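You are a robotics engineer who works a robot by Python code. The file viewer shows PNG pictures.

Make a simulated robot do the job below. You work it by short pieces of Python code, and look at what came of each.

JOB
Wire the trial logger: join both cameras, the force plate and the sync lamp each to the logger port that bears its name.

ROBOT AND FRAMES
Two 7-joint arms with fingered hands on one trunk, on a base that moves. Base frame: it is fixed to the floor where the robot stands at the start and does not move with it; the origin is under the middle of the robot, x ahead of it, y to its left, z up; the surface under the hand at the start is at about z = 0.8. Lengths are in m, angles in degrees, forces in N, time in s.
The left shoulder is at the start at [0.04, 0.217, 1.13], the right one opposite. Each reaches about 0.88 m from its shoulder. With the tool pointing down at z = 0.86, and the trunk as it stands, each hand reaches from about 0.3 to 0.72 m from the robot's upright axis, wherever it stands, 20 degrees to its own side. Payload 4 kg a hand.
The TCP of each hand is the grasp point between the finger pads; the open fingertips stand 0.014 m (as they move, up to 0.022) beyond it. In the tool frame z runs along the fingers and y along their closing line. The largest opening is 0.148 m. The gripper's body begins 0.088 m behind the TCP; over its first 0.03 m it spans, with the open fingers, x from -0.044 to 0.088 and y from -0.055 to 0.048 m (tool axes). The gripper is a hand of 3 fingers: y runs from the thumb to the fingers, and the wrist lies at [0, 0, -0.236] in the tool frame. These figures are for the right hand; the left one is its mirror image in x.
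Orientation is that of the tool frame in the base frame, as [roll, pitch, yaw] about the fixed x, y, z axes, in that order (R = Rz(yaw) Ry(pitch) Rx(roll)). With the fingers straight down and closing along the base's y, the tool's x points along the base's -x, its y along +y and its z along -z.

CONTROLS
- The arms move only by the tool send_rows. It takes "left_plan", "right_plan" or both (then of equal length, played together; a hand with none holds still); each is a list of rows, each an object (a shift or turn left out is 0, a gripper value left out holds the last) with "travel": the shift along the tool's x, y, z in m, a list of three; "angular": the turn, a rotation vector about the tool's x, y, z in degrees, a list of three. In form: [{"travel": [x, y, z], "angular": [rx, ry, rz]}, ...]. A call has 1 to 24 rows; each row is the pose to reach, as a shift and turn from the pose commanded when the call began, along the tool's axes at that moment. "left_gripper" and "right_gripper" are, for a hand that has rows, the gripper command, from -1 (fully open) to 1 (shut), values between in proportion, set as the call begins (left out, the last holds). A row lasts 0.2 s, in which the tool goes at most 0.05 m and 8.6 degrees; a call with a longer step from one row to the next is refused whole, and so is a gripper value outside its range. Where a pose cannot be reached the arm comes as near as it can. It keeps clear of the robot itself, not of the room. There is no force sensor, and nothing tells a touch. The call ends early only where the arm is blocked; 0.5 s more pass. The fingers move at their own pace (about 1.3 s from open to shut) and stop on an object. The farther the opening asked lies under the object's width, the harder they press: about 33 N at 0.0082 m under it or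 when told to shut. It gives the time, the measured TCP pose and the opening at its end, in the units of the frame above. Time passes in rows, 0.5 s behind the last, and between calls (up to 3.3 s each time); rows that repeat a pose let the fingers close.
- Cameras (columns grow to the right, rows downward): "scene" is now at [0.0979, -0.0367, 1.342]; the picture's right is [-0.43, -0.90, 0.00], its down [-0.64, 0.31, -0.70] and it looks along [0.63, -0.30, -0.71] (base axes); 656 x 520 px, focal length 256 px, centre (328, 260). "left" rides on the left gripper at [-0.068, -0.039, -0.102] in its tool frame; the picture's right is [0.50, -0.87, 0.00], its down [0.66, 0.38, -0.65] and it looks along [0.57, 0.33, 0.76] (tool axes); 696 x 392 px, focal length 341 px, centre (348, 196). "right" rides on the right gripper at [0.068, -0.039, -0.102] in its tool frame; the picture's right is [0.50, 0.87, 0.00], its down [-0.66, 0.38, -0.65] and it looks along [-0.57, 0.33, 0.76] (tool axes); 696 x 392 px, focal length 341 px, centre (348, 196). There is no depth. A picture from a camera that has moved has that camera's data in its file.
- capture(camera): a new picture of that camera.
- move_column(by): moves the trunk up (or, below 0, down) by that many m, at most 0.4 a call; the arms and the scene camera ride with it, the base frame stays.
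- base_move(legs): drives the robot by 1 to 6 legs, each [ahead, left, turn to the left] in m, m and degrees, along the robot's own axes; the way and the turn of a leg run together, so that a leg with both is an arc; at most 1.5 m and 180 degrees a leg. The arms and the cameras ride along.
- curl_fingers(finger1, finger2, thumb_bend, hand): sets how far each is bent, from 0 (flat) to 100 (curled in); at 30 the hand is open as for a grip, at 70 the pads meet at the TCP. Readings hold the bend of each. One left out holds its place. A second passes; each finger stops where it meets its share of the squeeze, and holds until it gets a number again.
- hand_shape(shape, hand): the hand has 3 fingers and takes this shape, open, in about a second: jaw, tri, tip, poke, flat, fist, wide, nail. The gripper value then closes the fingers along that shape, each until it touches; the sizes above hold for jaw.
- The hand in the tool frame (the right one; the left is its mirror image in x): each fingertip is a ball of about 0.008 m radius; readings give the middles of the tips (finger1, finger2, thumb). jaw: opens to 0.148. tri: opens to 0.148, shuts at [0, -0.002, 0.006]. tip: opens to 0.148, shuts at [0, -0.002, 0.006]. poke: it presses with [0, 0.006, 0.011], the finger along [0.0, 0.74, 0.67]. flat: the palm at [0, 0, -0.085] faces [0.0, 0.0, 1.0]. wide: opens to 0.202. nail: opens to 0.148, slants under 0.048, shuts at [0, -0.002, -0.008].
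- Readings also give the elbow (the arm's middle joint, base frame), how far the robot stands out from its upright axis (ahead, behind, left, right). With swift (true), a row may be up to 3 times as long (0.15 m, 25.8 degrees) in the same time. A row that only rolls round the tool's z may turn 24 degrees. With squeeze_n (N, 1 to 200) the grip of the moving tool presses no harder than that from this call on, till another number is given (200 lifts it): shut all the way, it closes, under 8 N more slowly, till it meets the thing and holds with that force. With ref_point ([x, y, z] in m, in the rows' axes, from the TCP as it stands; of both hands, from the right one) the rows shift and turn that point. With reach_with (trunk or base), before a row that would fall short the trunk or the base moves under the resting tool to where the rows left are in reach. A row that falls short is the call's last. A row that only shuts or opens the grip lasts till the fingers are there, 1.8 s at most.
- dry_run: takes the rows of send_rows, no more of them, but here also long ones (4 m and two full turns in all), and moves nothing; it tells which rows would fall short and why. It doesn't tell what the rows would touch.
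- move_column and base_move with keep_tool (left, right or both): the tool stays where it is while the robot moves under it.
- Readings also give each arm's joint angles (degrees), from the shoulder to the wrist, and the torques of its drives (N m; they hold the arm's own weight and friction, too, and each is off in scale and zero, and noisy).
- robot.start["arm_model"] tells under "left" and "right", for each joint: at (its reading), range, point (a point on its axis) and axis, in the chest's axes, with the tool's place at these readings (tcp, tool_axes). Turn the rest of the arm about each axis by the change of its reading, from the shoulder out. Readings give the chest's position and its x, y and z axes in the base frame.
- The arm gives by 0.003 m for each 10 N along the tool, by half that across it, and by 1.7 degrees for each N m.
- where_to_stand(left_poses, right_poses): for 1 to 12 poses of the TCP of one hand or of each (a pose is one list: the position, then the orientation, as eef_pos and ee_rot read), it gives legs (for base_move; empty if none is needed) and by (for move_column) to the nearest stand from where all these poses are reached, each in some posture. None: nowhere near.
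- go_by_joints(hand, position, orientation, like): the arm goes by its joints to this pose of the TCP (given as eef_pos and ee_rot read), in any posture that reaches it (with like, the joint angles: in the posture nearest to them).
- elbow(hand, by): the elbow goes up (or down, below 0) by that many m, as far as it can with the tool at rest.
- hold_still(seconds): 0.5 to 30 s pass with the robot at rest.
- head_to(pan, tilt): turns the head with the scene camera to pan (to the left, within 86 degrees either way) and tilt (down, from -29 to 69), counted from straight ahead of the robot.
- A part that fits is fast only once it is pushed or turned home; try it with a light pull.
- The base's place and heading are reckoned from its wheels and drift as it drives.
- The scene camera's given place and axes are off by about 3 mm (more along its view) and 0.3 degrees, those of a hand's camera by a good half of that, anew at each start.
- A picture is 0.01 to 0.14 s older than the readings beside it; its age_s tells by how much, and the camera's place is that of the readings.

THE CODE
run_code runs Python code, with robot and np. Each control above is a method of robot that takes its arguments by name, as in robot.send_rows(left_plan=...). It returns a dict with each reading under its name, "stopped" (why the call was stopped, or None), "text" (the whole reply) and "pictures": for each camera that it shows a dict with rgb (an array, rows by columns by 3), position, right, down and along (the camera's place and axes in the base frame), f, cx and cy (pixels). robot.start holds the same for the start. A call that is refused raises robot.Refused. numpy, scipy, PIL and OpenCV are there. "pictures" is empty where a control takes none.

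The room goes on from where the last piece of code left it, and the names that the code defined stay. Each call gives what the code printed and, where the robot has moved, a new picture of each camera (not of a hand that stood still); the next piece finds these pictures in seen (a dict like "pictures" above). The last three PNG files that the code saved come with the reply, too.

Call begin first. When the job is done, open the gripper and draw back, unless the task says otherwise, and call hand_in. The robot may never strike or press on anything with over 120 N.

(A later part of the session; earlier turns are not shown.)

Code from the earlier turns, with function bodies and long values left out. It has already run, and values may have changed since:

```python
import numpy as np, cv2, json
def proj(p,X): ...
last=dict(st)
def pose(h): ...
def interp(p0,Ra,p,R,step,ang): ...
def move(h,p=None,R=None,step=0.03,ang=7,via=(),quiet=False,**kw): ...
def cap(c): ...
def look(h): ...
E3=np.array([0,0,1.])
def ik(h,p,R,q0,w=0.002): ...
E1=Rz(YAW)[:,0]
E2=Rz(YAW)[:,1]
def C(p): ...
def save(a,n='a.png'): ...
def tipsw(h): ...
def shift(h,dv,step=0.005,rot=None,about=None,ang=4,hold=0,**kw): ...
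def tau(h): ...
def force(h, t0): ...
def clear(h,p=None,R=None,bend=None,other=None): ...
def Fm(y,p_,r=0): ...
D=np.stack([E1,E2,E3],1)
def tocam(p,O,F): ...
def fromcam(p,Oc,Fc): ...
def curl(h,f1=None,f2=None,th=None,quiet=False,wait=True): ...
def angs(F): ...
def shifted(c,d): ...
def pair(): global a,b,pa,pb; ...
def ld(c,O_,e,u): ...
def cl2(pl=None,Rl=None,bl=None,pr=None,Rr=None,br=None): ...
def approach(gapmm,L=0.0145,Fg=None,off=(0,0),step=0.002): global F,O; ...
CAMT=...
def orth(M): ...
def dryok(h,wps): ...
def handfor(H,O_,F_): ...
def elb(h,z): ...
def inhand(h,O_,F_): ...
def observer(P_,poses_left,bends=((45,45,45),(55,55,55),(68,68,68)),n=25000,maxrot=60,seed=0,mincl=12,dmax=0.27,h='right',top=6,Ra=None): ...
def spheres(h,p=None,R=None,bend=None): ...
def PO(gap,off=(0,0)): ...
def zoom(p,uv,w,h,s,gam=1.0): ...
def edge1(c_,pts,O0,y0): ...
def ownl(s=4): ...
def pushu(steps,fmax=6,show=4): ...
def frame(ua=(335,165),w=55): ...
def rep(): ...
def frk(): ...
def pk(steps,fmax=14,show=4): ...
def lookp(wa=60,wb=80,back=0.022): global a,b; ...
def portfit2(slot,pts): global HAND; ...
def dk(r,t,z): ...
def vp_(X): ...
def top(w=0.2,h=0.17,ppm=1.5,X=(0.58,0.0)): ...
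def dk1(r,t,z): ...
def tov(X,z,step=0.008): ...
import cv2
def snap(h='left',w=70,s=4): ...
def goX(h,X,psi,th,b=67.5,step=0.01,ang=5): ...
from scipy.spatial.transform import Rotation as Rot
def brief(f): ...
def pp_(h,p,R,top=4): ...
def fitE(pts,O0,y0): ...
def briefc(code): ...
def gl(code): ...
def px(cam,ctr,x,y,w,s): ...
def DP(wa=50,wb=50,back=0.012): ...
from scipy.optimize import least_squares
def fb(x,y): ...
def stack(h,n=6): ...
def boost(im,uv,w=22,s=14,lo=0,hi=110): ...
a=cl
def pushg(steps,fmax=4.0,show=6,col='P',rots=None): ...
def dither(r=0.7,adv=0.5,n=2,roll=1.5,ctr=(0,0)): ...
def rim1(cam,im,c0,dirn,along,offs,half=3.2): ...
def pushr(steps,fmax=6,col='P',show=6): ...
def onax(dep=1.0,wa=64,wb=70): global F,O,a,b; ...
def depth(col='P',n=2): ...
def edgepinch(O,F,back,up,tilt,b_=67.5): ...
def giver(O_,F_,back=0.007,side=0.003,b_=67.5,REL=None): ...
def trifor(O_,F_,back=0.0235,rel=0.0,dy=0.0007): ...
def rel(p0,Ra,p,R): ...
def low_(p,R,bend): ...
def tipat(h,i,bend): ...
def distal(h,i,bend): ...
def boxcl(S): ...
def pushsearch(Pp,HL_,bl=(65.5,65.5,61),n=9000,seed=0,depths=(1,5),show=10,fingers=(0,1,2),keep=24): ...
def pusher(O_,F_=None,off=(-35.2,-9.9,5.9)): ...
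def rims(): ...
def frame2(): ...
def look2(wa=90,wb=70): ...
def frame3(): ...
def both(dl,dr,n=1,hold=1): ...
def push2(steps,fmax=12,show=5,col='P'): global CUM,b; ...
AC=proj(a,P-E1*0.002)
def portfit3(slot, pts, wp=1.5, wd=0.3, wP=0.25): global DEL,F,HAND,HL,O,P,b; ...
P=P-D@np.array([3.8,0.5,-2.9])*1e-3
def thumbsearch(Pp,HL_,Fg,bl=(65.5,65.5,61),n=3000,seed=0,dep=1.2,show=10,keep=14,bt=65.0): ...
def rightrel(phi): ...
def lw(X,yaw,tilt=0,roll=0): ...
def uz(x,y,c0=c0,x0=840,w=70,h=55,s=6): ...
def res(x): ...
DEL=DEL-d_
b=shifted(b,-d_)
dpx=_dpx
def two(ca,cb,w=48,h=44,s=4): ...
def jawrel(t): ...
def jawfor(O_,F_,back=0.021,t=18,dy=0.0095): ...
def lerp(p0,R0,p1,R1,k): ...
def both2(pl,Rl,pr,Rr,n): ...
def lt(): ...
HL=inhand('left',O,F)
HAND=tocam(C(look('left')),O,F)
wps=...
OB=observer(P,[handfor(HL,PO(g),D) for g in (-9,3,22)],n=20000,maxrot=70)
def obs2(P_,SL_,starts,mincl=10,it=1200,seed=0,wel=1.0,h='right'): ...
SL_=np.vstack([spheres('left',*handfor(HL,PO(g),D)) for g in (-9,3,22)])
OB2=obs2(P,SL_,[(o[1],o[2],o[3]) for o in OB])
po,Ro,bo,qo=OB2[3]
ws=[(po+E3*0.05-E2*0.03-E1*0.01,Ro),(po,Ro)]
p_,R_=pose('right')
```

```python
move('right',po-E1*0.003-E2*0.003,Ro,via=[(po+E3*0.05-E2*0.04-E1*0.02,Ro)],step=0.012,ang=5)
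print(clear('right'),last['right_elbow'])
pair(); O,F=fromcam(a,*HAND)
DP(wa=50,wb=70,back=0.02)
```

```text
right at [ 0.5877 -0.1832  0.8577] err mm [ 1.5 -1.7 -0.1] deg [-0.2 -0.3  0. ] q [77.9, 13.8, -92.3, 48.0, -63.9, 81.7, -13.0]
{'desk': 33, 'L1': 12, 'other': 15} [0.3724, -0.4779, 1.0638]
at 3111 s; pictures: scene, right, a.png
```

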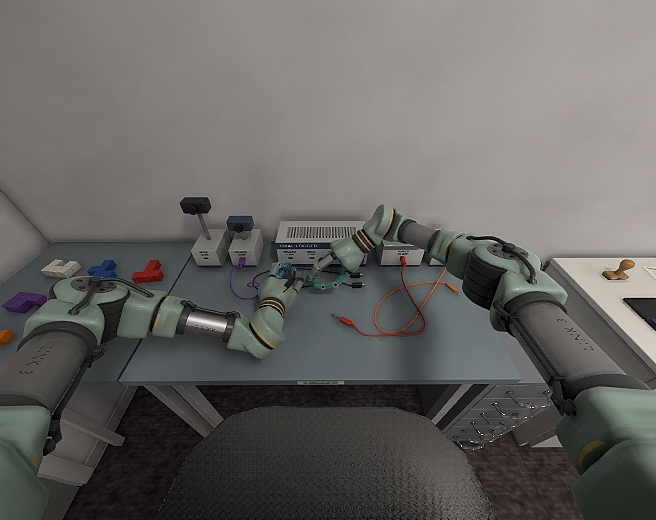

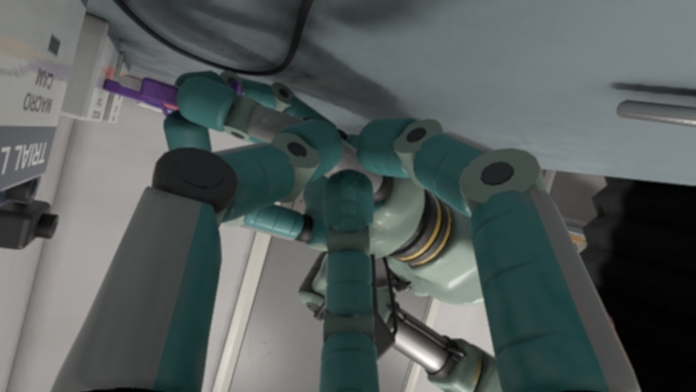

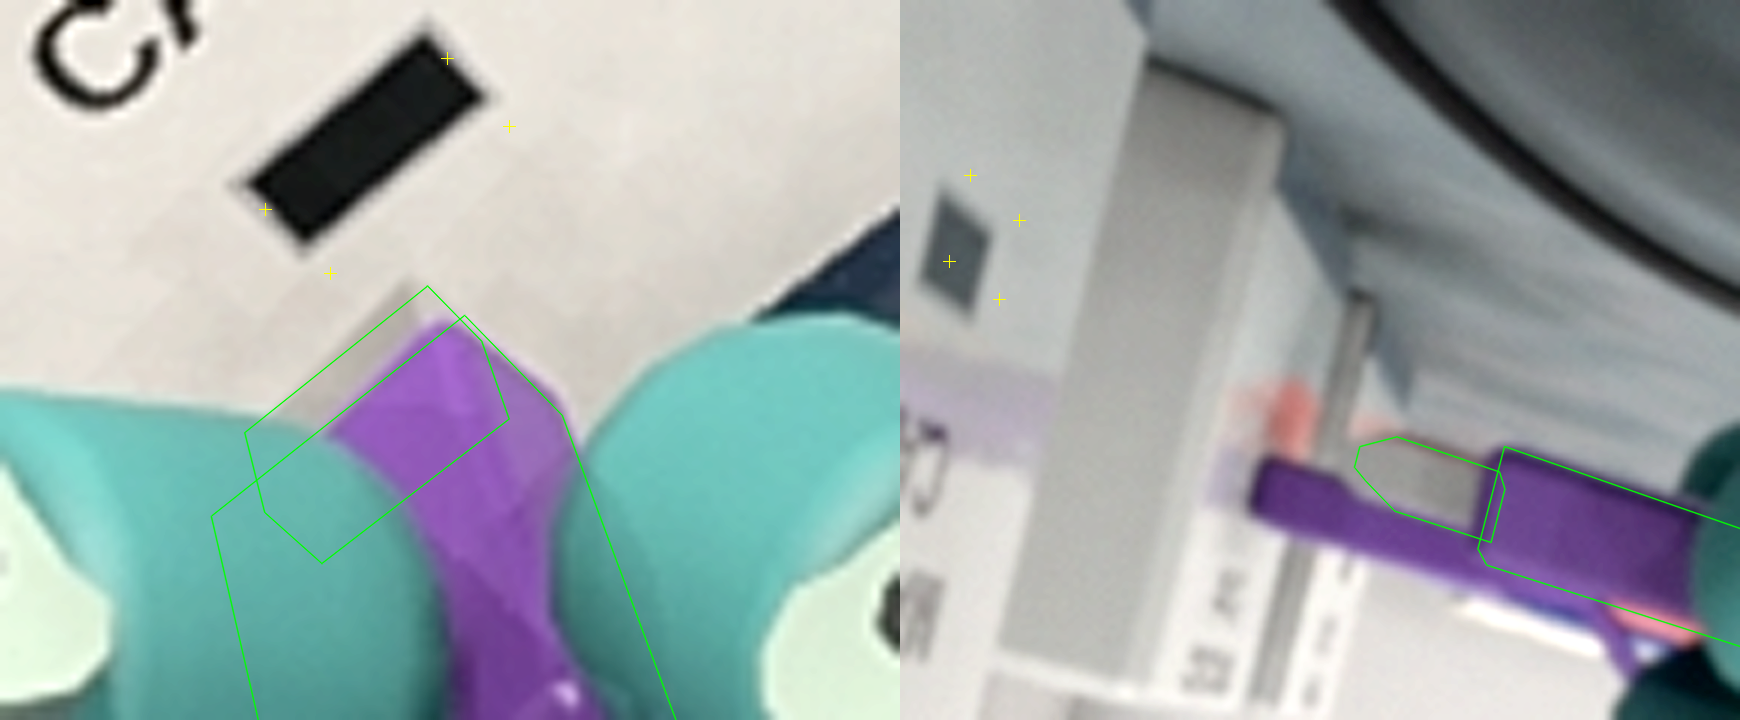

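```python
def pfit(slot,pts,lines=(),wd=0.15,keep=0.05,ka=0.05):
    # lines: (x,y,X0,dir) in plug mm
    global O,F,P,b,DEL,HAND,HL
    a0=angs(F);O0=O.copy()
    S=[(dpx(*t[:2]),np.array([0,t[2][0]*0.0067,t[2][1]*0.00295])) for t in slot];U=[(dpx(*t[:2]),np.array(t[2])*1e-3,t[3] if len(t)>3 else 1) for t in pts]
    Ls=[(dpx(*t[:2]),np.array(t[2])*1e-3,np.array(t[3],float)) for t in lines]
    def res(x):
        cs={'a':a,'b':shifted(b,x[:3]*1e-3)};P_=P+x[3:6]*1e-3;O_=O0+x[6:9]*1e-3;F_=Fm(*x[9:12]);r=[]
        for (c,u),X in S: r.append(proj(cs[c],P_+D@X)-u)
        for (c,u),X,w_ in U: r.append(w_*(proj(cs[c],O_+F_@X)-u))
        for (c,u),X,d_ in Ls: r.append([1.5*ld(cs[c],O_+F_@X,F_@d_,u)])
        r+=[x[:3]*wd,x[3:6]*0.05,x[6:9]*keep,(x[9:]-a0)*ka];return np.concatenate(r)
    s=least_squares(res,np.r_[np.zeros(9),a0]);x=s.x
    DEL=DEL+x[:3]*1e-3;b=shifted(b,x[:3]*1e-3);P=P+x[3:6]*1e-3;O=O0+x[6:9]*1e-3;F=Fm(*x[9:]);HAND=tocam(a,O,F);HL=inhand('left',O,F)
    print('res',np.round(s.fun[:-12],1),'\nd',np.round(x[:3],1),'dP',np.round(x[3:6]@D,1),'dO',np.round(x[6:9]@D,1),'ypr',np.round(x[9:],1),'tip rel port',np.round((O+F[:,0]*0.0095-P)@D*1e3,1))
    print('left tips',np.round((tipsw('left')-O)@F*1e3,1).tolist())
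EX=(1,0,0);EY=(0,1,0)
pfit([(427,28,(-1,1)),(490,97,(-1,-1)),(240,183,(1,1)),(303,247,(1,-1)),(942,188,(-1,-1)),(918,278,(-1,1)),(993,235,(1,-1)),(975,320,(1,1))],
     [(447,312,(0,-7.7,3.7)),(560,395,(0,-7.7,-3.7),0.7),(570,692,(-27.5,-7.4,3.4)),(410,275,(9.5,-6,2.25),0.6),(1495,452,(0,-7.7,-3.7)),(1472,548,(0,-7.7,3.7),0.5)],
     [(328,435,(0,0,3.7),EY),(400,357,(0,0,3.7),EY),(1698,517,(0,-7.7,-3.7),EX),(1540,465,(0,-7.7,-3.7),EX),(275,415,(9.5,0,2.25),EY)])
DP(wa=70,wb=70,back=0.03)
```

```text
res [-0.4 -0.2 -0.3 -0.   0.  -0.2  0.3 -0.  -0.   0.2  0.3  0.1  0.2 -0.1 -0.2 -0.6 -0.5  0.6 -0.3 -0.3 -0.1 -0.3 -0.2 -1.5  0.1 -0.6 -0.1 -0.1  1.3  0.9  0.9
 -0.1 -1.1] 
d [-0.   6.6  0.5] dP [-1.1 -0.4  3. ] dO [-0.6 -0.5 -0.2] ypr [  0.2  -0.6 -11.1] tip rel port [-22.8   2.6   3.1]
left tips [[-23.0, 1.5, 8.5], [-21.4, 14.2, -3.9], [-22.3, -13.6, -5.1]]
at 3111 s; pictures: a.png
```

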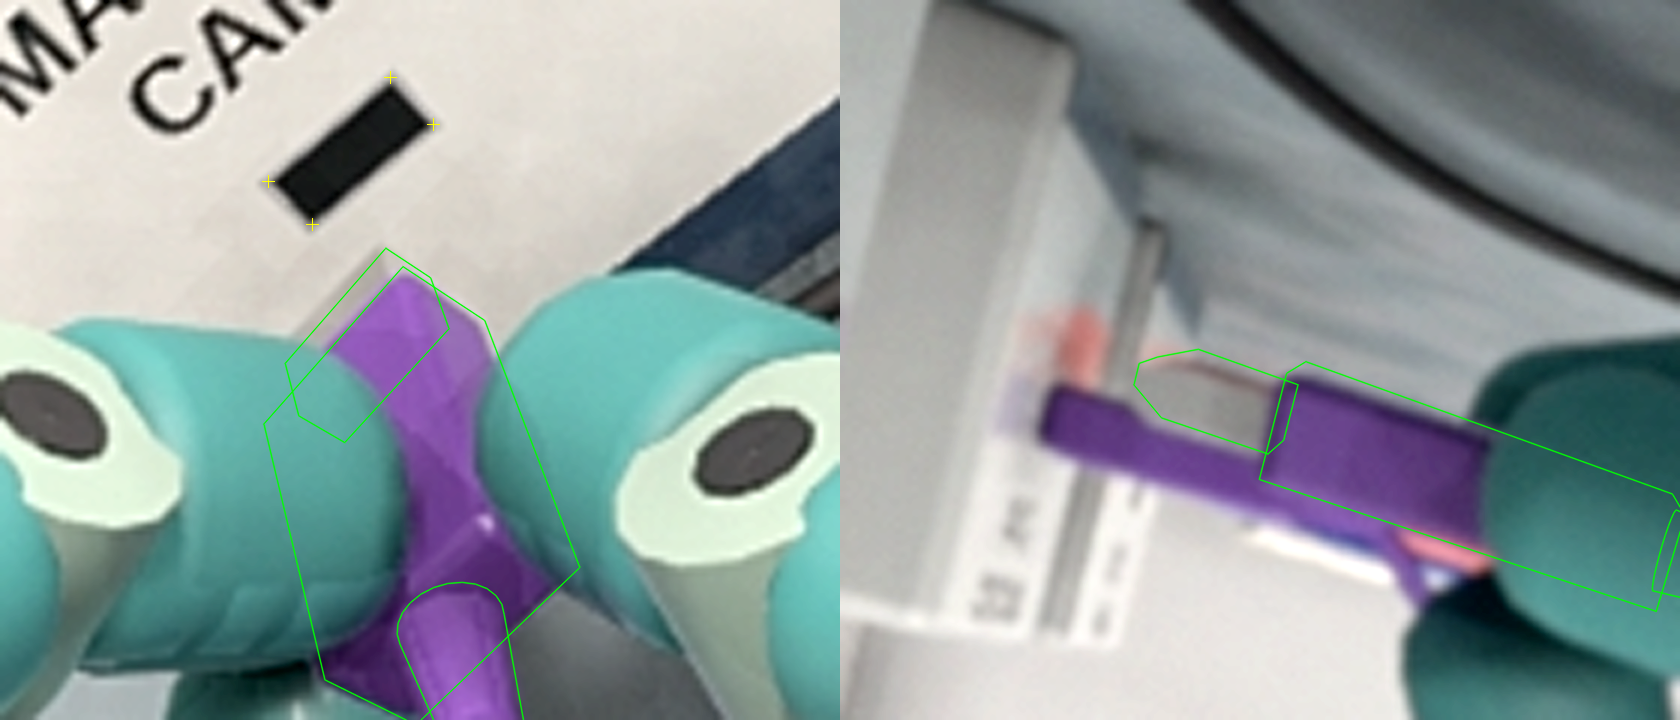

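```python
EZ=(0,0,1)
F=Fm(0,0,-2)
pfit([(391,80,(-1,1)),(433,126,(-1,-1)),(267,182,(1,1)),(310,225,(1,-1))],
     [(485,522,(-27.5,-7.3,3.3)),(408,272,(-0.3,-7.4,3.4),0.5)],
     [(325,349,(0,0,3.5),EY),(390,290,(0,0,3.5),EY),(290,335,(9.5,0,2.1),EY),(375,255,(9.5,0,2.1),EY),(428,282,(0,-7.5,0),EZ),(472,312,(0,-7.5,0),EZ),(515,620,(-27.8,0,-3.5),EY),(545,592,(-27.8,0,-3.5),EY),(335,680,(-27.8,7.5,0),EZ),(400,712,(-27.8,7.5,0),EZ),
      (1310,380,(0,-6.7,-3.7),EX),(1485,437,(0,-6.7,-3.7),EX),(1283,400,(0,-7.2,0),EZ),(1270,460,(0,-7.2,0),EZ),(1190,360,(0,-5,-2.25),EX),(1275,388,(0,-5,-2.25),EX),(1170,423,(0,0,2.25),EX),(1260,450,(0,0,2.25),EX)],wd=1.5,keep=0.1)
DP(wa=70,wb=70,back=0.03)
```

```text
res [-0.2 -0.2 -0.1  0.   0.1  0.   0.2  0.2  0.6  0.7  0.8  0.3  1.8  1.2 -1.7 -2.2 -0.3  0.6 -0.5  0.2 -0.9  0.6  0.4  2.   0.4 -0.4 -0.2  0.4 -1.9 -0.9] 
d [-0.   0.1 -0.2] dP [-0.5  0.   0.2] dO [-0.1 -0.6  0.2] ypr [-1.8 -0.8 -7. ] tip rel port [-22.5   1.7   3.1]
left tips [[-23.0, 1.9, 8.0], [-21.8, 13.8, -5.2], [-21.6, -14.1, -4.5]]
at 3111 s; pictures: a.png
```

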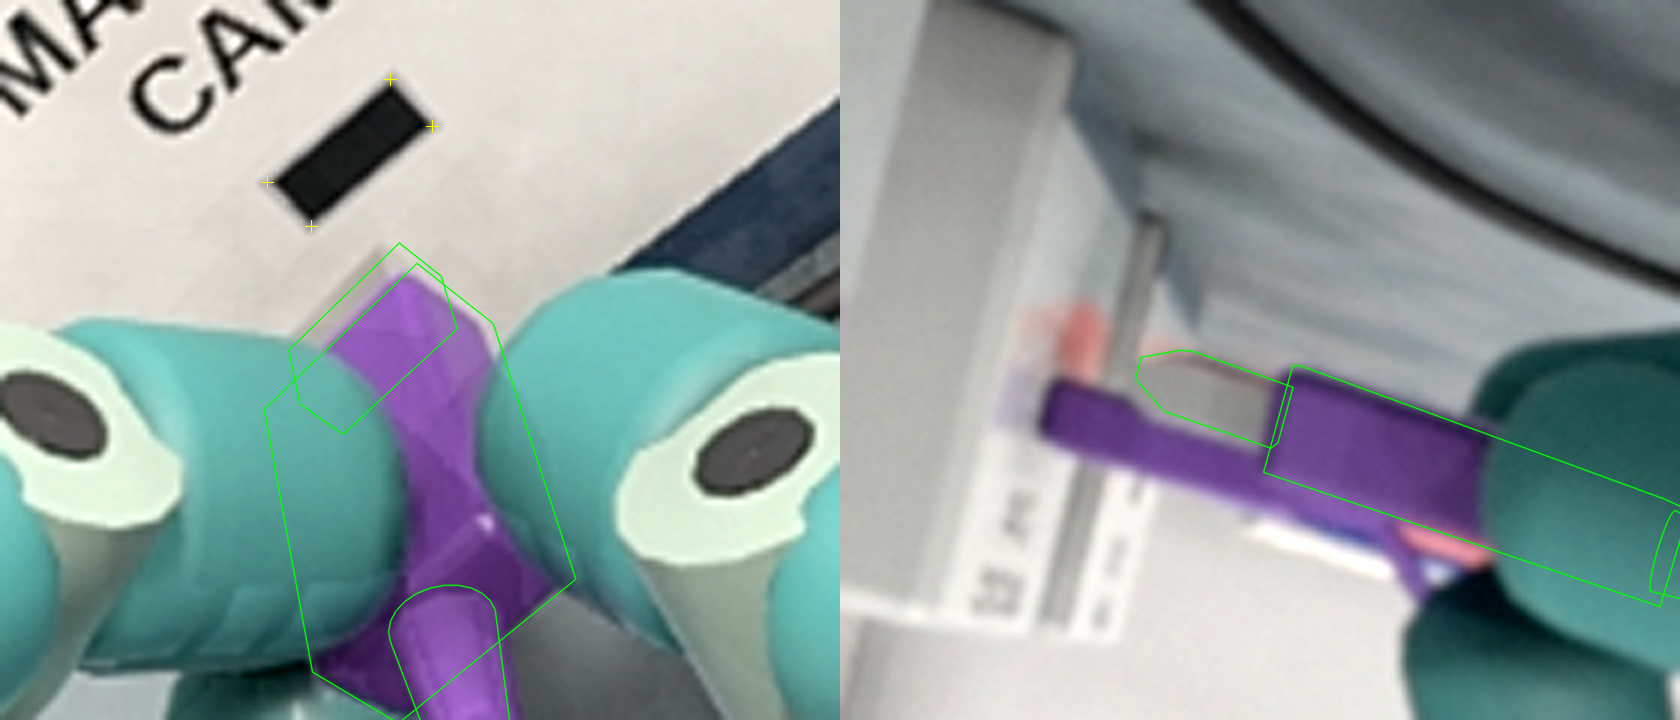

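```python
F=Fm(-1.0,-0.8,-5.5); HAND=tocam(a,O,F); HL=inhand('left',O,F)
print(clear('left',*handfor(HL,PO(5),D)),clear('left',*handfor(HL,PO(-9),D)))
t0=tau('left')
approach(5,L=0.0095,Fg=D,step=0.003)
print(force('left',t0))
def relook2(wa=40,wb=40,back=0.008):
    global a,b,O,F
    a=C(look('left')); b=dict(b); b['rgb']=cap('right')['rgb']; O,F=fromcam(a,*HAND); DP(wa=wa,wb=wb,back=back)
relook2()
```

```text
{'desk': 7, 'L1': 29, 'other': 8} {'desk': 7, 'L1': 15, 'other': 1}
move [17.4 -1.8 -3.1] [ 5.5 -0.8  1. ]
[-1.2538  0.184   0.4211]
at 3113 s; pictures: scene, left, a.png
```

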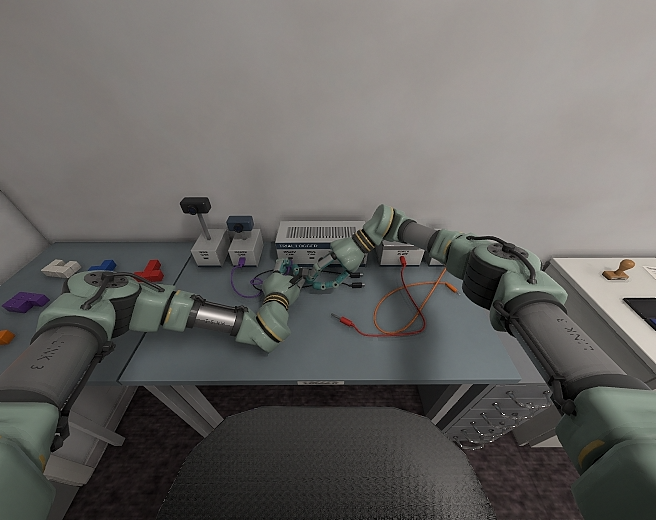

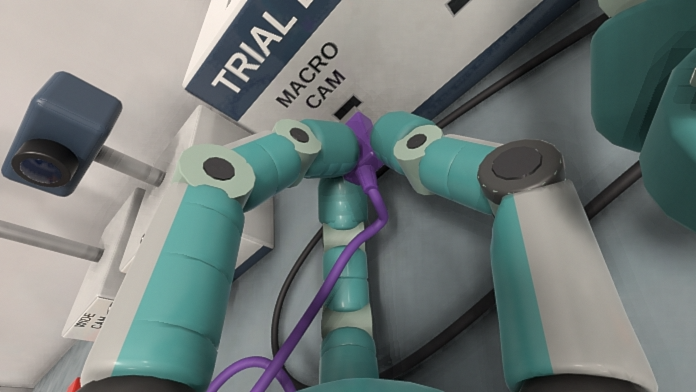

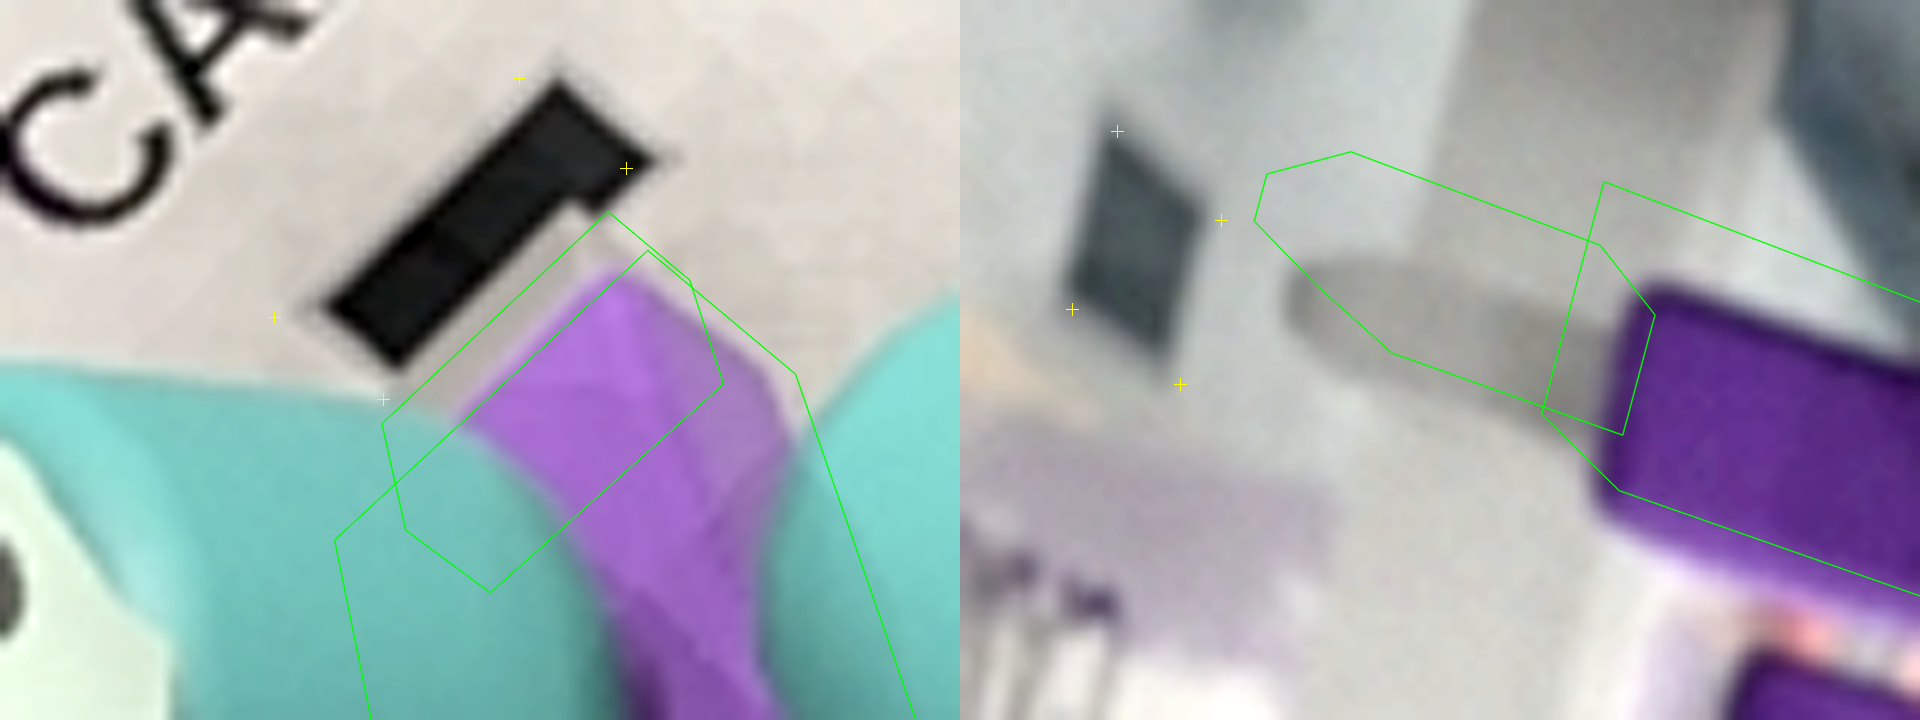

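```python
pfit([(558,72,(-1,1)),(665,160,(-1,-1)),(315,305,(1,1)),(397,378,(1,-1)),(1105,108,(-1,-1)),(1063,298,(-1,1)),(1210,205,(1,-1)),(1168,372,(1,1))],
     [(572,197,(9.4,-5.8,2.1))],
     [(420,352,(9.4,0,2.1),EY),(460,415,(0,0,3.5),EY),(590,283,(0,0,3.5),EY),(650,287,(0,-7.5,0),EZ),(745,358,(0,-7.5,0),EZ),
      (1665,278,(0,-6.7,-3.7),EX),(1915,357,(0,-6.7,-3.7),EX),(1610,525,(0,6.7,3.7),EX),(1850,605,(0,6.7,3.7),EX),(1625,330,(0,-7.2,0),EZ),(1600,440,(0,-7.2,0),EZ),(1410,262,(0,-5,-2.25),EX),(1610,330,(0,-5,-2.25),EX),(1400,392,(0,5,2.25),EX),(1570,455,(0,5,2.25),EX)],wd=0.15,keep=0.05,ka=0.5)
DP(wa=40,wb=40,back=0.008)
```

```text
res [-0.5 -0.2 -0.7 -0.2 -0.3 -0.1  1.7  0.5  0.   0.5 -0.2 -0.3  0.1  0.   0.1 -0.1 -0.6 -1.2 -1.5  1.1  1.   0.1  0.2  0.8  2.2 -0.6 -0.4  0.2 -0.1 -2.2 -1.7
  1.3  0.7] 
d [ 3.3  0.9 -2.3] dP [ 3.3 -0.1 -2.5] dO [ 1.5  1.  -0.5] ypr [ 1.7 -0.2 -2.1] tip rel port [-4.7  0.6 -0.6]
left tips [[-25.9, 1.8, 10.1], [-24.1, 13.9, -2.9], [-25.3, -14.0, -2.6]]
at 3113 s; pictures: a.png
```

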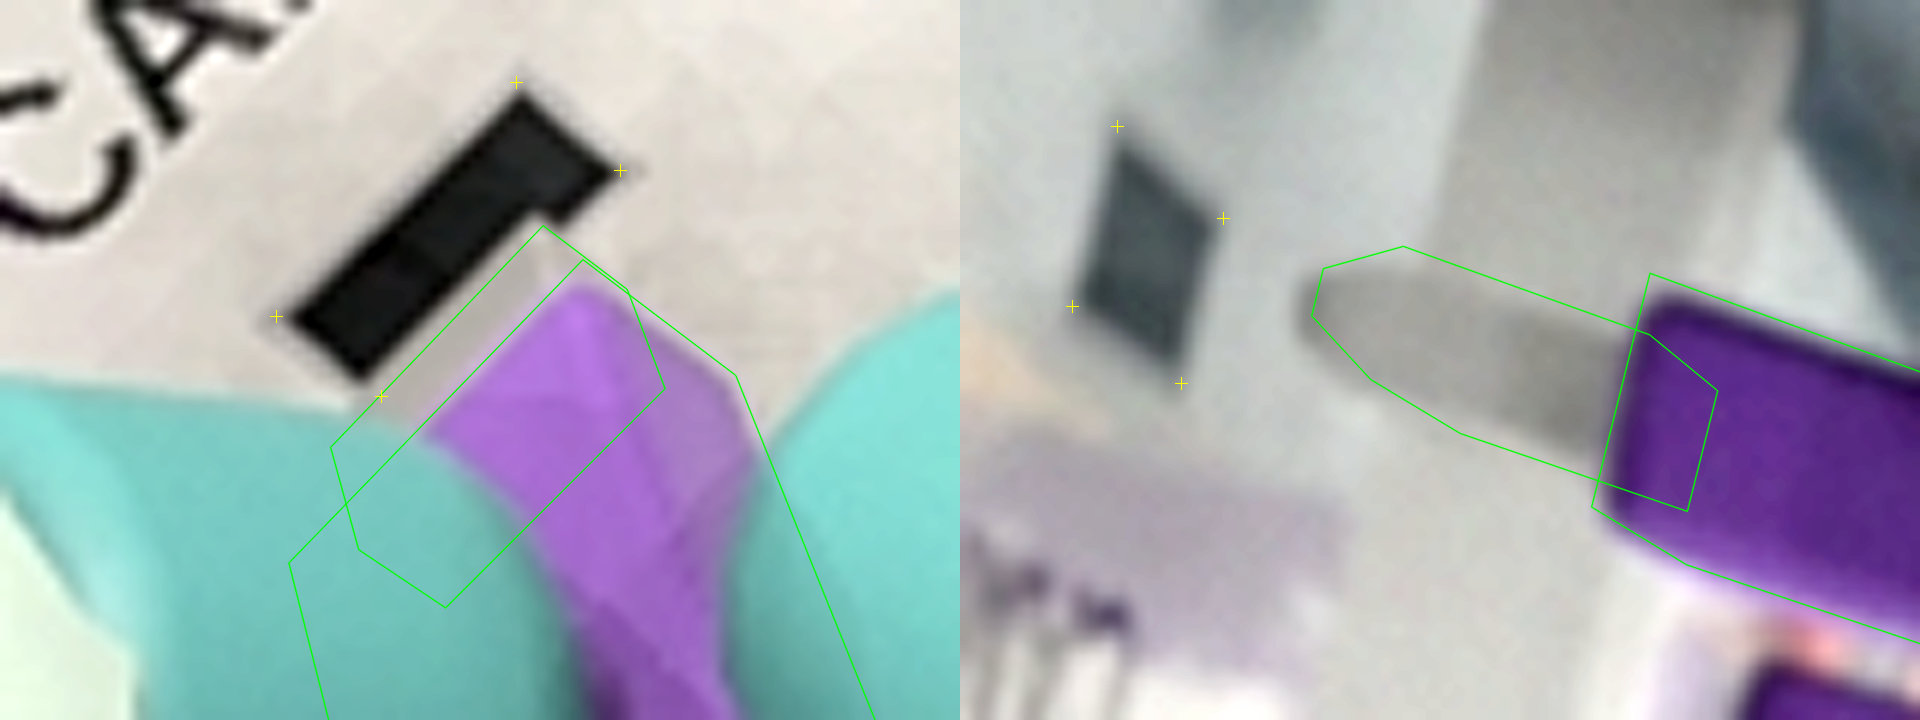

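```python
def depth2(col='P',n=2):
    im=np.mean([cap('right')['rgb'].astype(np.float32) for _ in range(n)],0)
    gs=np.arange(2.0,-20,-0.05); vals=[]
    for z_ in (-1.5,0,1.5):
        U=np.array([proj(b,P+E1*g_*1e-3-E2*0.0074+E3*z_*1e-3) for g_ in gs])-0.5
        s_=cv2.remap(im,U[:,0].astype(np.float32)[None],U[:,1].astype(np.float32)[None],cv2.INTER_LINEAR)[0]
        m_=(s_[:,2]+s_[:,0])/2-s_[:,1] if col=='P' else -s_.mean(1)
        lo=np.median(m_[0:20]); hi=np.percentile(m_,90)
        ab=m_>(hi+lo)/2
        k_=next((k for k in range(len(ab)-60) if ab[k:k+60].all()),0)
        vals.append(gs[k_])
    return round(float(np.median(vals))+9.5,1)
def frame4():
    l_=C(look('left')); r_=dict(b); r_['rgb']=cap('right')['rgb']
    A_=zoom(l_,AC,26,24,6,gam=0.8)
    B_=zoom(r_,proj(r_,P-E1*0.007),39,27,4,gam=0.8)[::-1,::-1]
    return np.vstack([A_,B_])
def pushj(steps,fmax=6,col='P',show=6,rots=None):
    ims=[]
    for i_,d_ in enumerate(steps):
        rv=None if rots is None else D@np.array(rots[i_],float)
        shift('left',D@np.array(d_,float)*1e-3,step=0.0015,rot=rv,about=P-E1*0.001,ang=1.5,hold=1)
        F_=force('left',t0)
        print('depth',depth2(col),'F',np.round(F_,1),np.round(np.array(last['left_fingertips'])*1e3,1).tolist())
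        ims.append(frame4())
        if np.linalg.norm(F_)>fmax or last.get('stopped'): break
    save(np.hstack(ims[-show:]),'a.png')
AC=proj(a,P-E1*0.002)
print(depth2())
pushj([(1.5,-0.4,0.5),(1.2,0,0),(0.8,0,0)],fmax=4)
```

```text
-4.7
depth -3.7 F [-3.3  0.1  0.8] [[-7.1, 2.2, 3.0], [8.5, 10.1, 6.4], [0.0, -16.4, 6.8]]
depth -2.3 F [ 0.2 -0.7 -0.3] [[-7.1, 2.2, 3.0], [8.5, 10.1, 6.4], [0.0, -16.4, 6.8]]
depth -1.2 F [-2.  -0.1  0.6] [[-7.1, 2.2, 3.0], [8.5, 10.1, 6.4], [0.0, -16.4, 6.8]]
at 3117 s; pictures: scene, left, a.png
```

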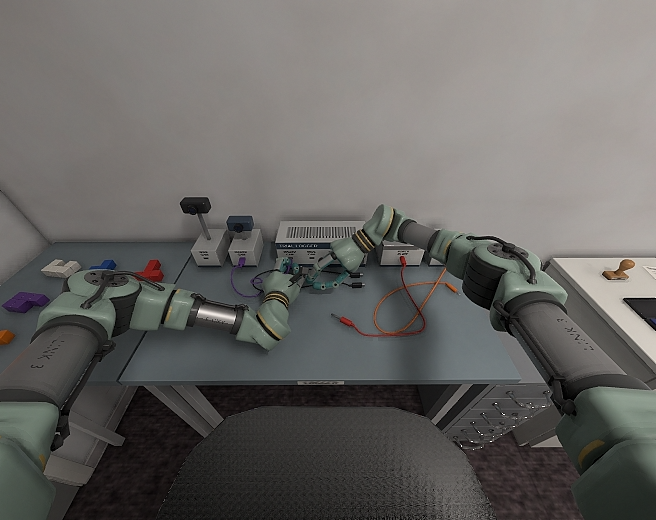

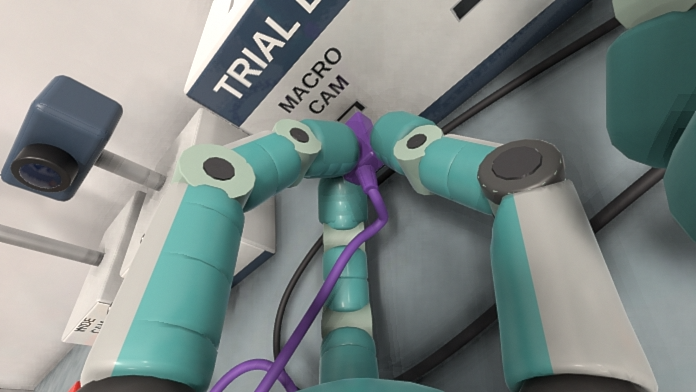

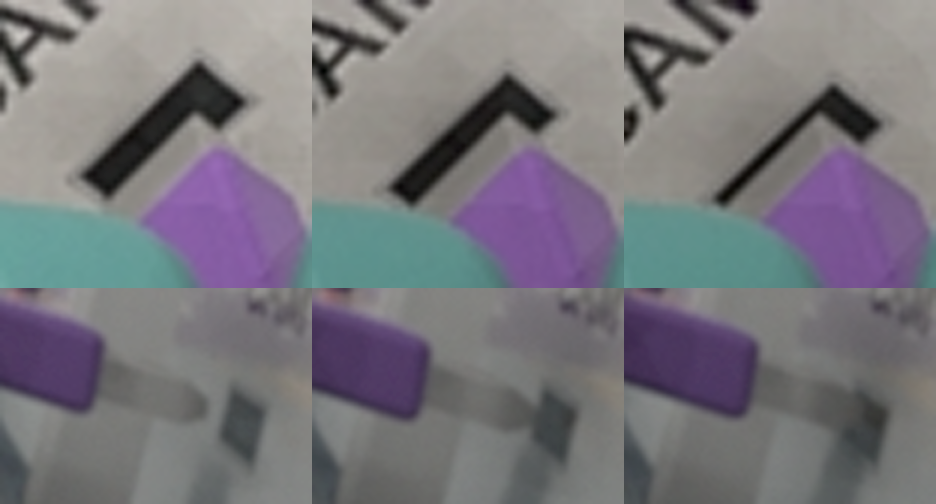

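```python
def rims2():
    la=C(look('left')); ia=np.mean([cap('left')['rgb'].astype(np.float32) for _ in range(2)],0)
    v=(la['position']-P)@D
    print('  top',rim1(la,ia,(0,2.4),(0,1),(1,0),(3.5,0,-3.5),half=3.6),'right',rim1(la,ia,(-6.2,0.5),(-1,0),(0,1),(0,),half=3.6),'slopes',np.round(v[1:]/-v[0],2))
rims2()
pushj([(0.3,-0.3,-0.8)],fmax=5); rims2()
```

```text
top [1.27, 1.23, 1.14] right [1.39] slopes [-0.36  0.59]
depth -0.9 F [-0.4 -0.5 -0.2] [[-7.1, 2.2, 3.0], [8.5, 10.1, 6.4], [0.0, -16.4, 6.8]]
  top [1.66, 1.65, 1.56] right [1.25] slopes [-0.36  0.59]
at 3119 s; pictures: scene, a.png
```

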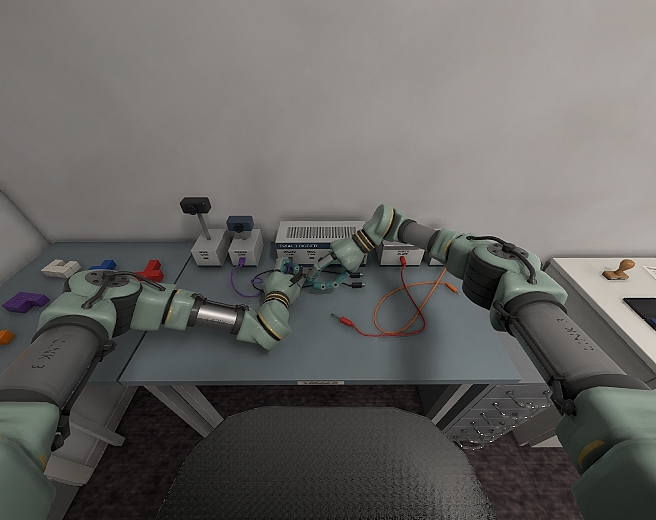

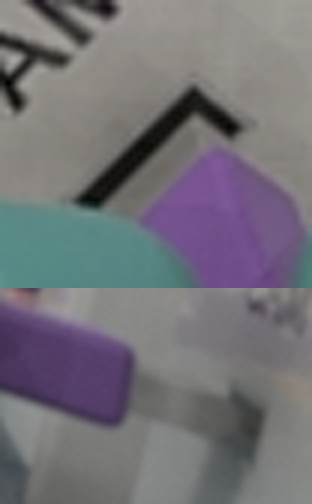

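```python
pushj([(0.8,-0.1,0.1)]+[(0.8,0,0)]*5,fmax=11); rims2()
```

```text
depth -0.9 F [-1.5  0.1  0.1] [[-7.1, 2.2, 3.0], [8.5, 10.1, 6.4], [0.0, -16.4, 6.8]]
depth 0.2 F [-1.5 -0.4  0.3] [[-7.1, 2.2, 3.0], [8.5, 10.1, 6.4], [0.0, -16.4, 6.8]]
depth 1.0 F [-0.5 -0.3 -0.4] [[-7.1, 2.2, 3.0], [8.5, 10.1, 6.4], [0.0, -16.4, 6.8]]
depth 0.9 F [-1.2 -0.3  0.2] [[-7.1, 2.2, 3.0], [8.5, 10.1, 6.4], [0.0, -16.4, 6.8]]
depth 1.2 F [-3.6 -0.1  0.3] [[-7.1, 2.2, 3.0], [8.5, 10.1, 6.4], [0.0, -16.4, 6.8]]
depth 1.6 F [-3.7 -0.3  0.3] [[-7.1, 2.2, 3.0], [8.5, 10.1, 6.4], [0.0, -16.4, 6.8]]
  top [0.92, 0.79, 0.64] right [1.14] slopes [-0.36  0.6 ]
at 3126 s; pictures: scene, left, a.png
```

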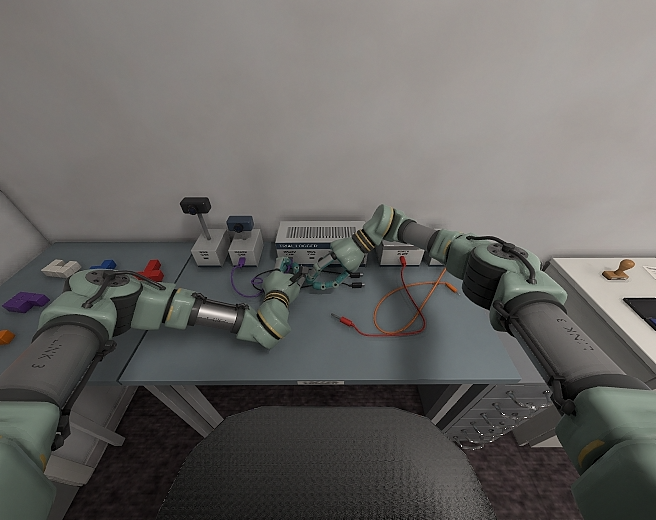

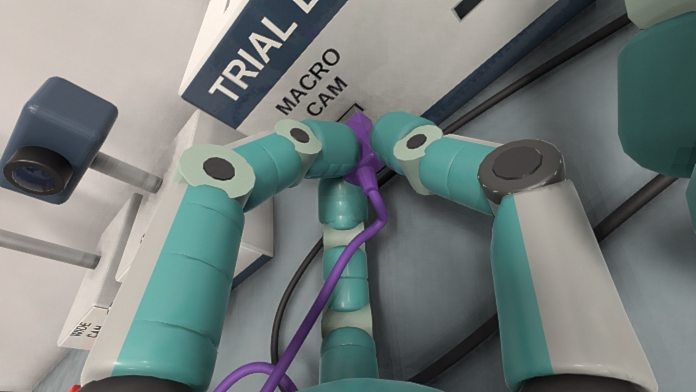

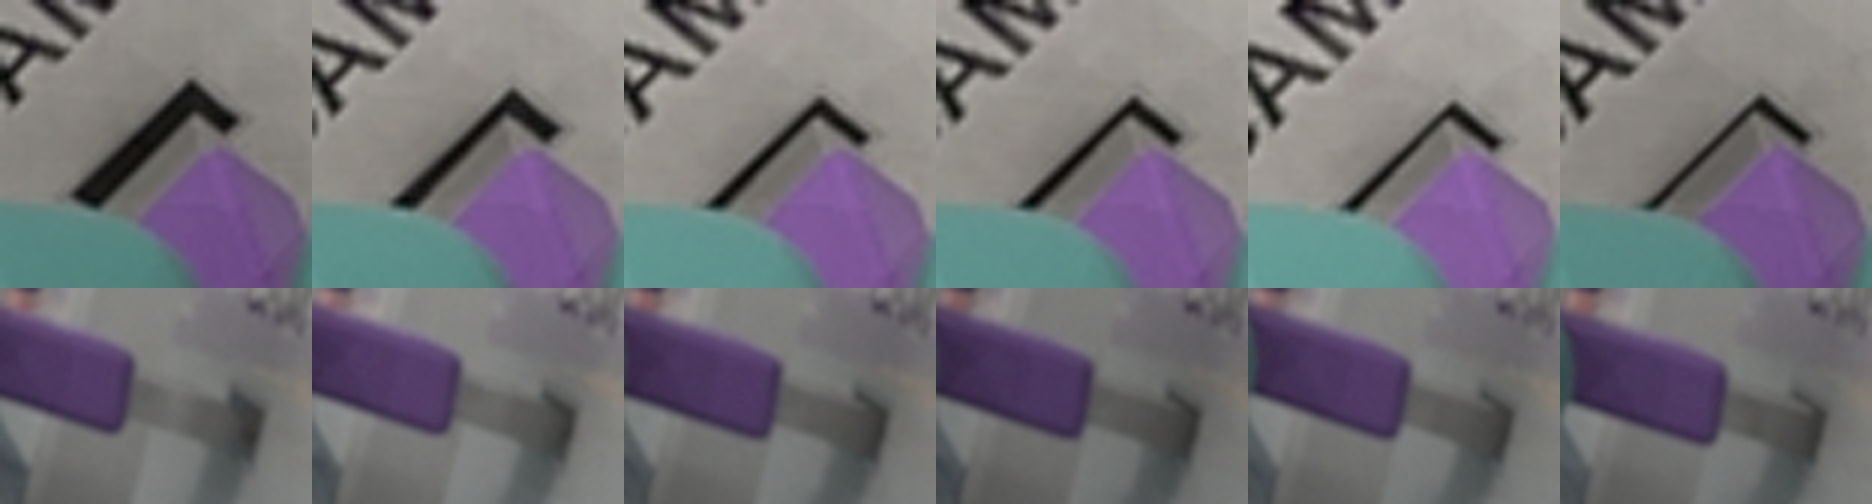

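```python
pushj([(0.8,0,0)]*6,fmax=13); rims2(); print(clear('left'))
```

```text
depth 2.2 F [-6.1 -0.2  0.2] [[-7.1, 2.2, 3.0], [8.5, 10.1, 6.4], [0.0, -16.4, 6.8]]
depth 2.5 F [-6.8 -0.5  0.5] [[-7.1, 2.2, 3.0], [8.5, 10.1, 6.4], [0.0, -16.4, 6.8]]
depth 2.8 F [-6.4 -1.1  0.1] [[-7.1, 2.2, 3.0], [8.5, 10.1, 6.4], [0.0, -16.4, 6.8]]
depth 3.2 F [-7.5 -0.9 -0. ] [[-7.1, 2.2, 3.0], [8.5, 10.1, 6.4], [0.2, -15.8, 7.0]]
depth 3.4 F [-7.6 -0.1 -0. ] [[-7.1, 2.2, 3.0], [8.5, 10.1, 6.4], [0.2, -15.8, 7.0]]
depth 3.5 F [-10.3  -0.7   0. ] [[-7.1, 2.2, 3.0], [8.5, 10.1, 6.4], [-0.5, -16.8, 6.9]]
  top [0.67, 0.51, 0.45] right [0.73] slopes [-0.36  0.6 ]
{'desk': 7, 'L1': 18, 'other': 2}
at 3132 s; pictures: scene, a.png
```

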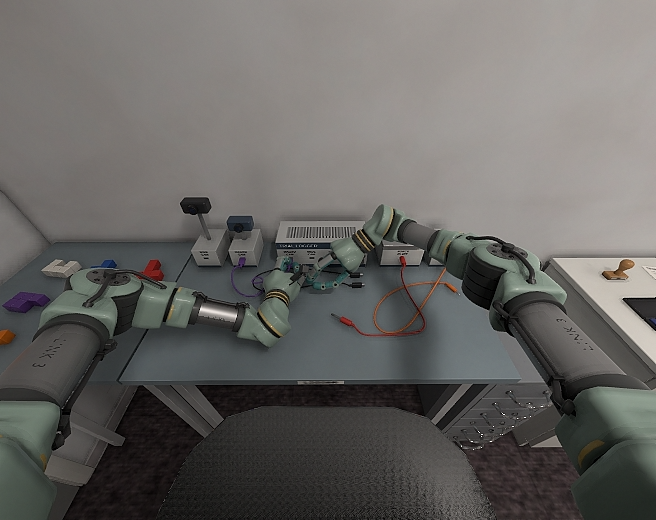

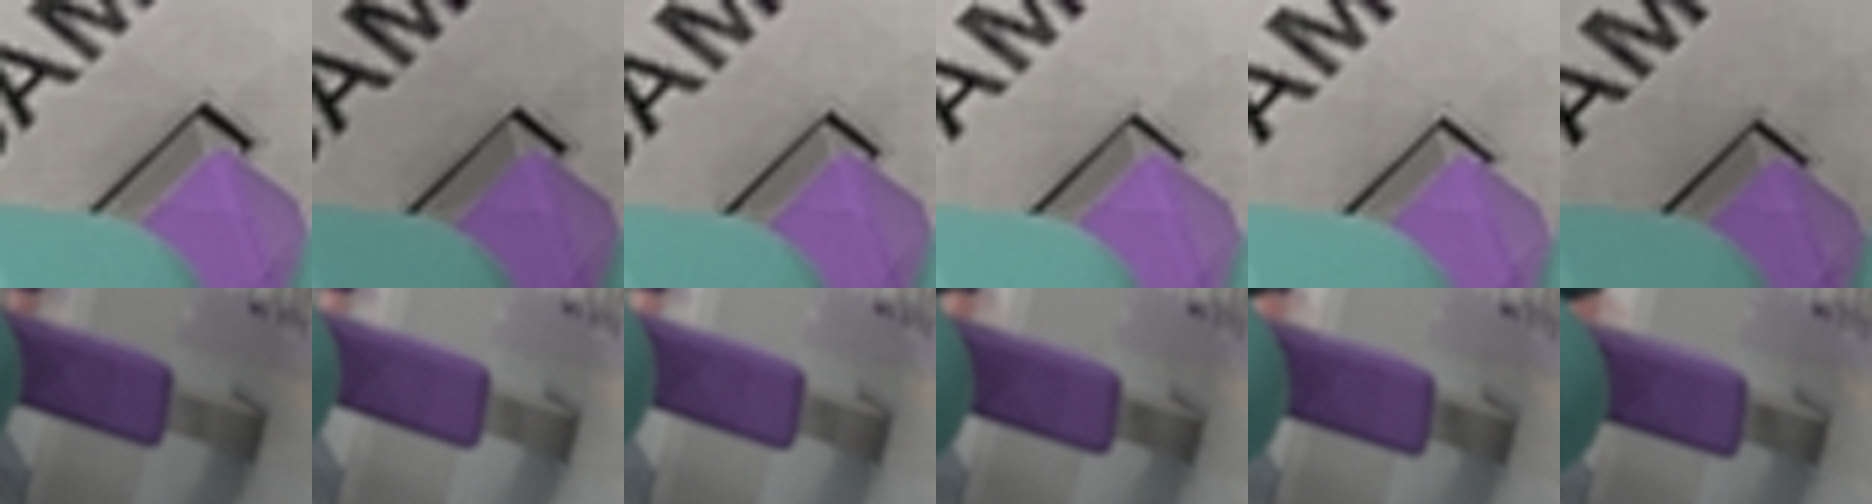

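```python
v_=b['position']-P; v_/=np.linalg.norm(v_)
shift('right',v_*0.007,step=0.004); b=shifted(b,v_*0.007); print(depth2(),cl2())
pushj([(0.8,0,0)]*8,fmax=18); rims2()
```

```text
3.8 (np.float64(-0.5), 40, 15)
depth 3.9 F [-8.1 -0.9 -0.4] [[-7.3, 1.0, 3.1], [8.5, 10.1, 6.4], [-0.5, -16.8, 6.9]]
depth 4.5 F [-2.9  0.1  0.5] [[-6.2, -1.1, 2.5], [7.0, 6.0, 5.5], [-0.5, -21.2, 4.6]]
depth 3.7 F [-5.8 -0.7  1.1] [[-7.4, -1.0, 2.6], [6.7, 8.8, 5.5], [-0.3, -15.6, 6.0]]
depth 4.1 F [-5.2 -0.8  0.9] [[-7.4, -1.0, 2.6], [6.7, 8.8, 5.5], [-0.3, -15.6, 6.0]]
depth 3.9 F [-7.8 -0.8  0.6] [[-7.4, -1.0, 2.6], [6.7, 8.8, 5.5], [0.4, -15.3, 4.6]]
depth 4.2 F [-8.9 -0.4  0.9] [[-7.4, -1.0, 2.6], [6.7, 8.8, 5.5], [0.4, -15.3, 4.6]]
depth 4.2 F [-8.  -0.4  0.1] [[-7.4, -1.0, 2.6], [6.7, 8.8, 5.5], [0.4, -15.3, 4.6]]
depth 4.2 F [-8.9 -0.8  0.7] [[-7.7, -0.9, 1.5], [6.7, 8.8, 5.5], [0.4, -15.3, 4.6]]
  top [-0.01, -0.01, 0.54] right [0.69] slopes [-0.4   0.66]
at 3142 s; pictures: scene, right, left, a.png
```

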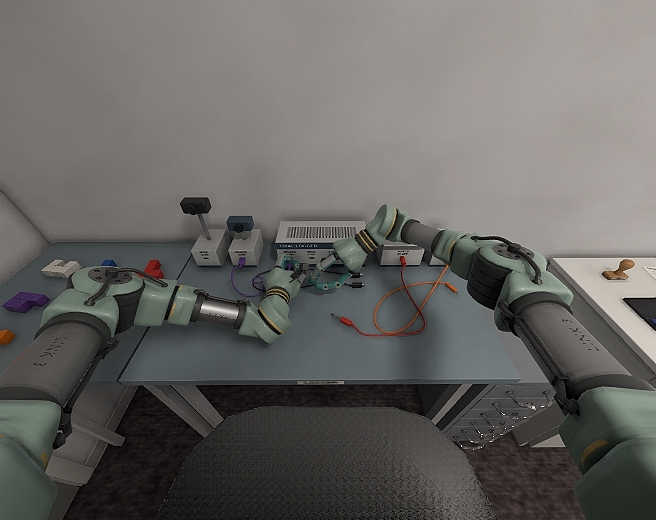

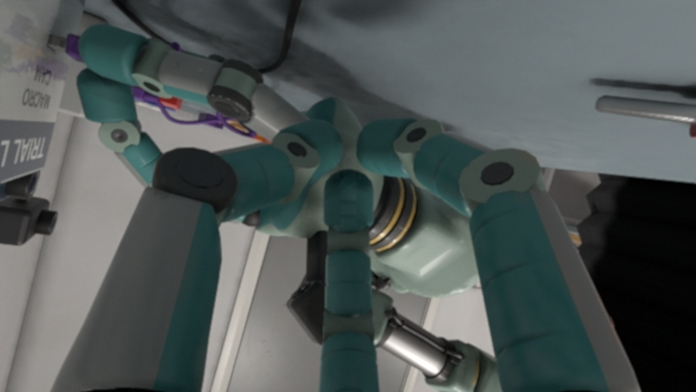

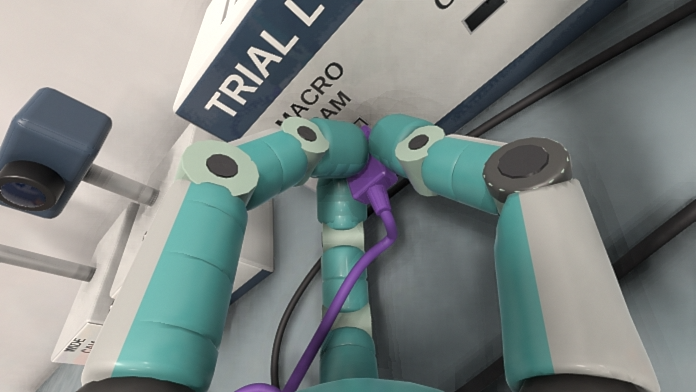

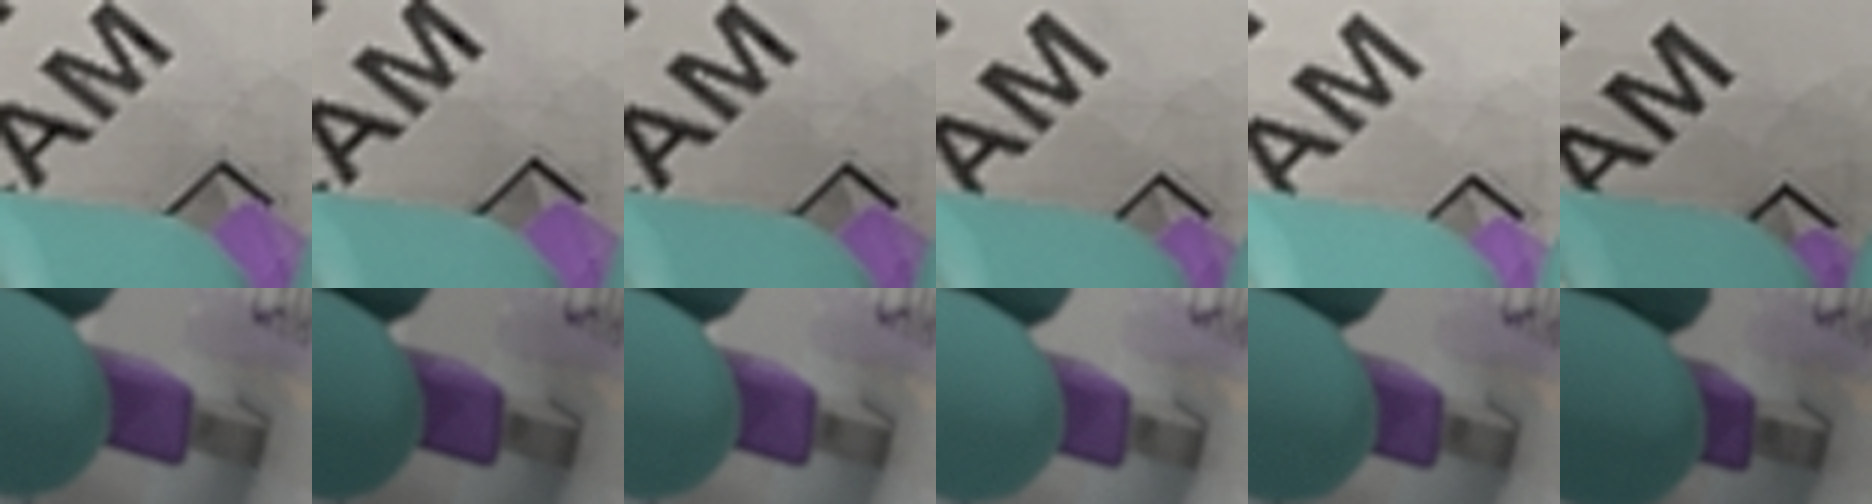

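```python
pushj([(-1.5,0,0)],fmax=20)
curl('left',63,66,60)
ims=[frame4()]; print(depth2(),clear('left'))
for d_ in [(-12,0,1),(-14,0,3),(-16,0,4)]:
    shift('left',D@np.array(d_)*1e-3,step=0.003); print(depth2(),np.round(force('left',t0),1)); ims.append(frame4())
save(np.hstack(ims),'a.png')
```

```text
depth 4.0 F [-2.4 -1.  -0.2] [[-7.7, -0.9, 1.5], [6.7, 8.8, 5.5], [0.4, -15.3, 4.6]]
bend [63.0, 66.0, 60.0] tips [[-18.1, 10.6, 5.8], [13.6, 7.5, 6.4], [-0.2, -27.0, 6.9]]
4.2 {'desk': 6, 'L1': 4, 'other': 5}
4.2 [-1.3  0.   0.1]
4.6 [ 2.4 -1.1 -0.6]
4.9 [ 0.7 -0.9 -0.1]
at 3152 s; pictures: scene, left, a.png
```

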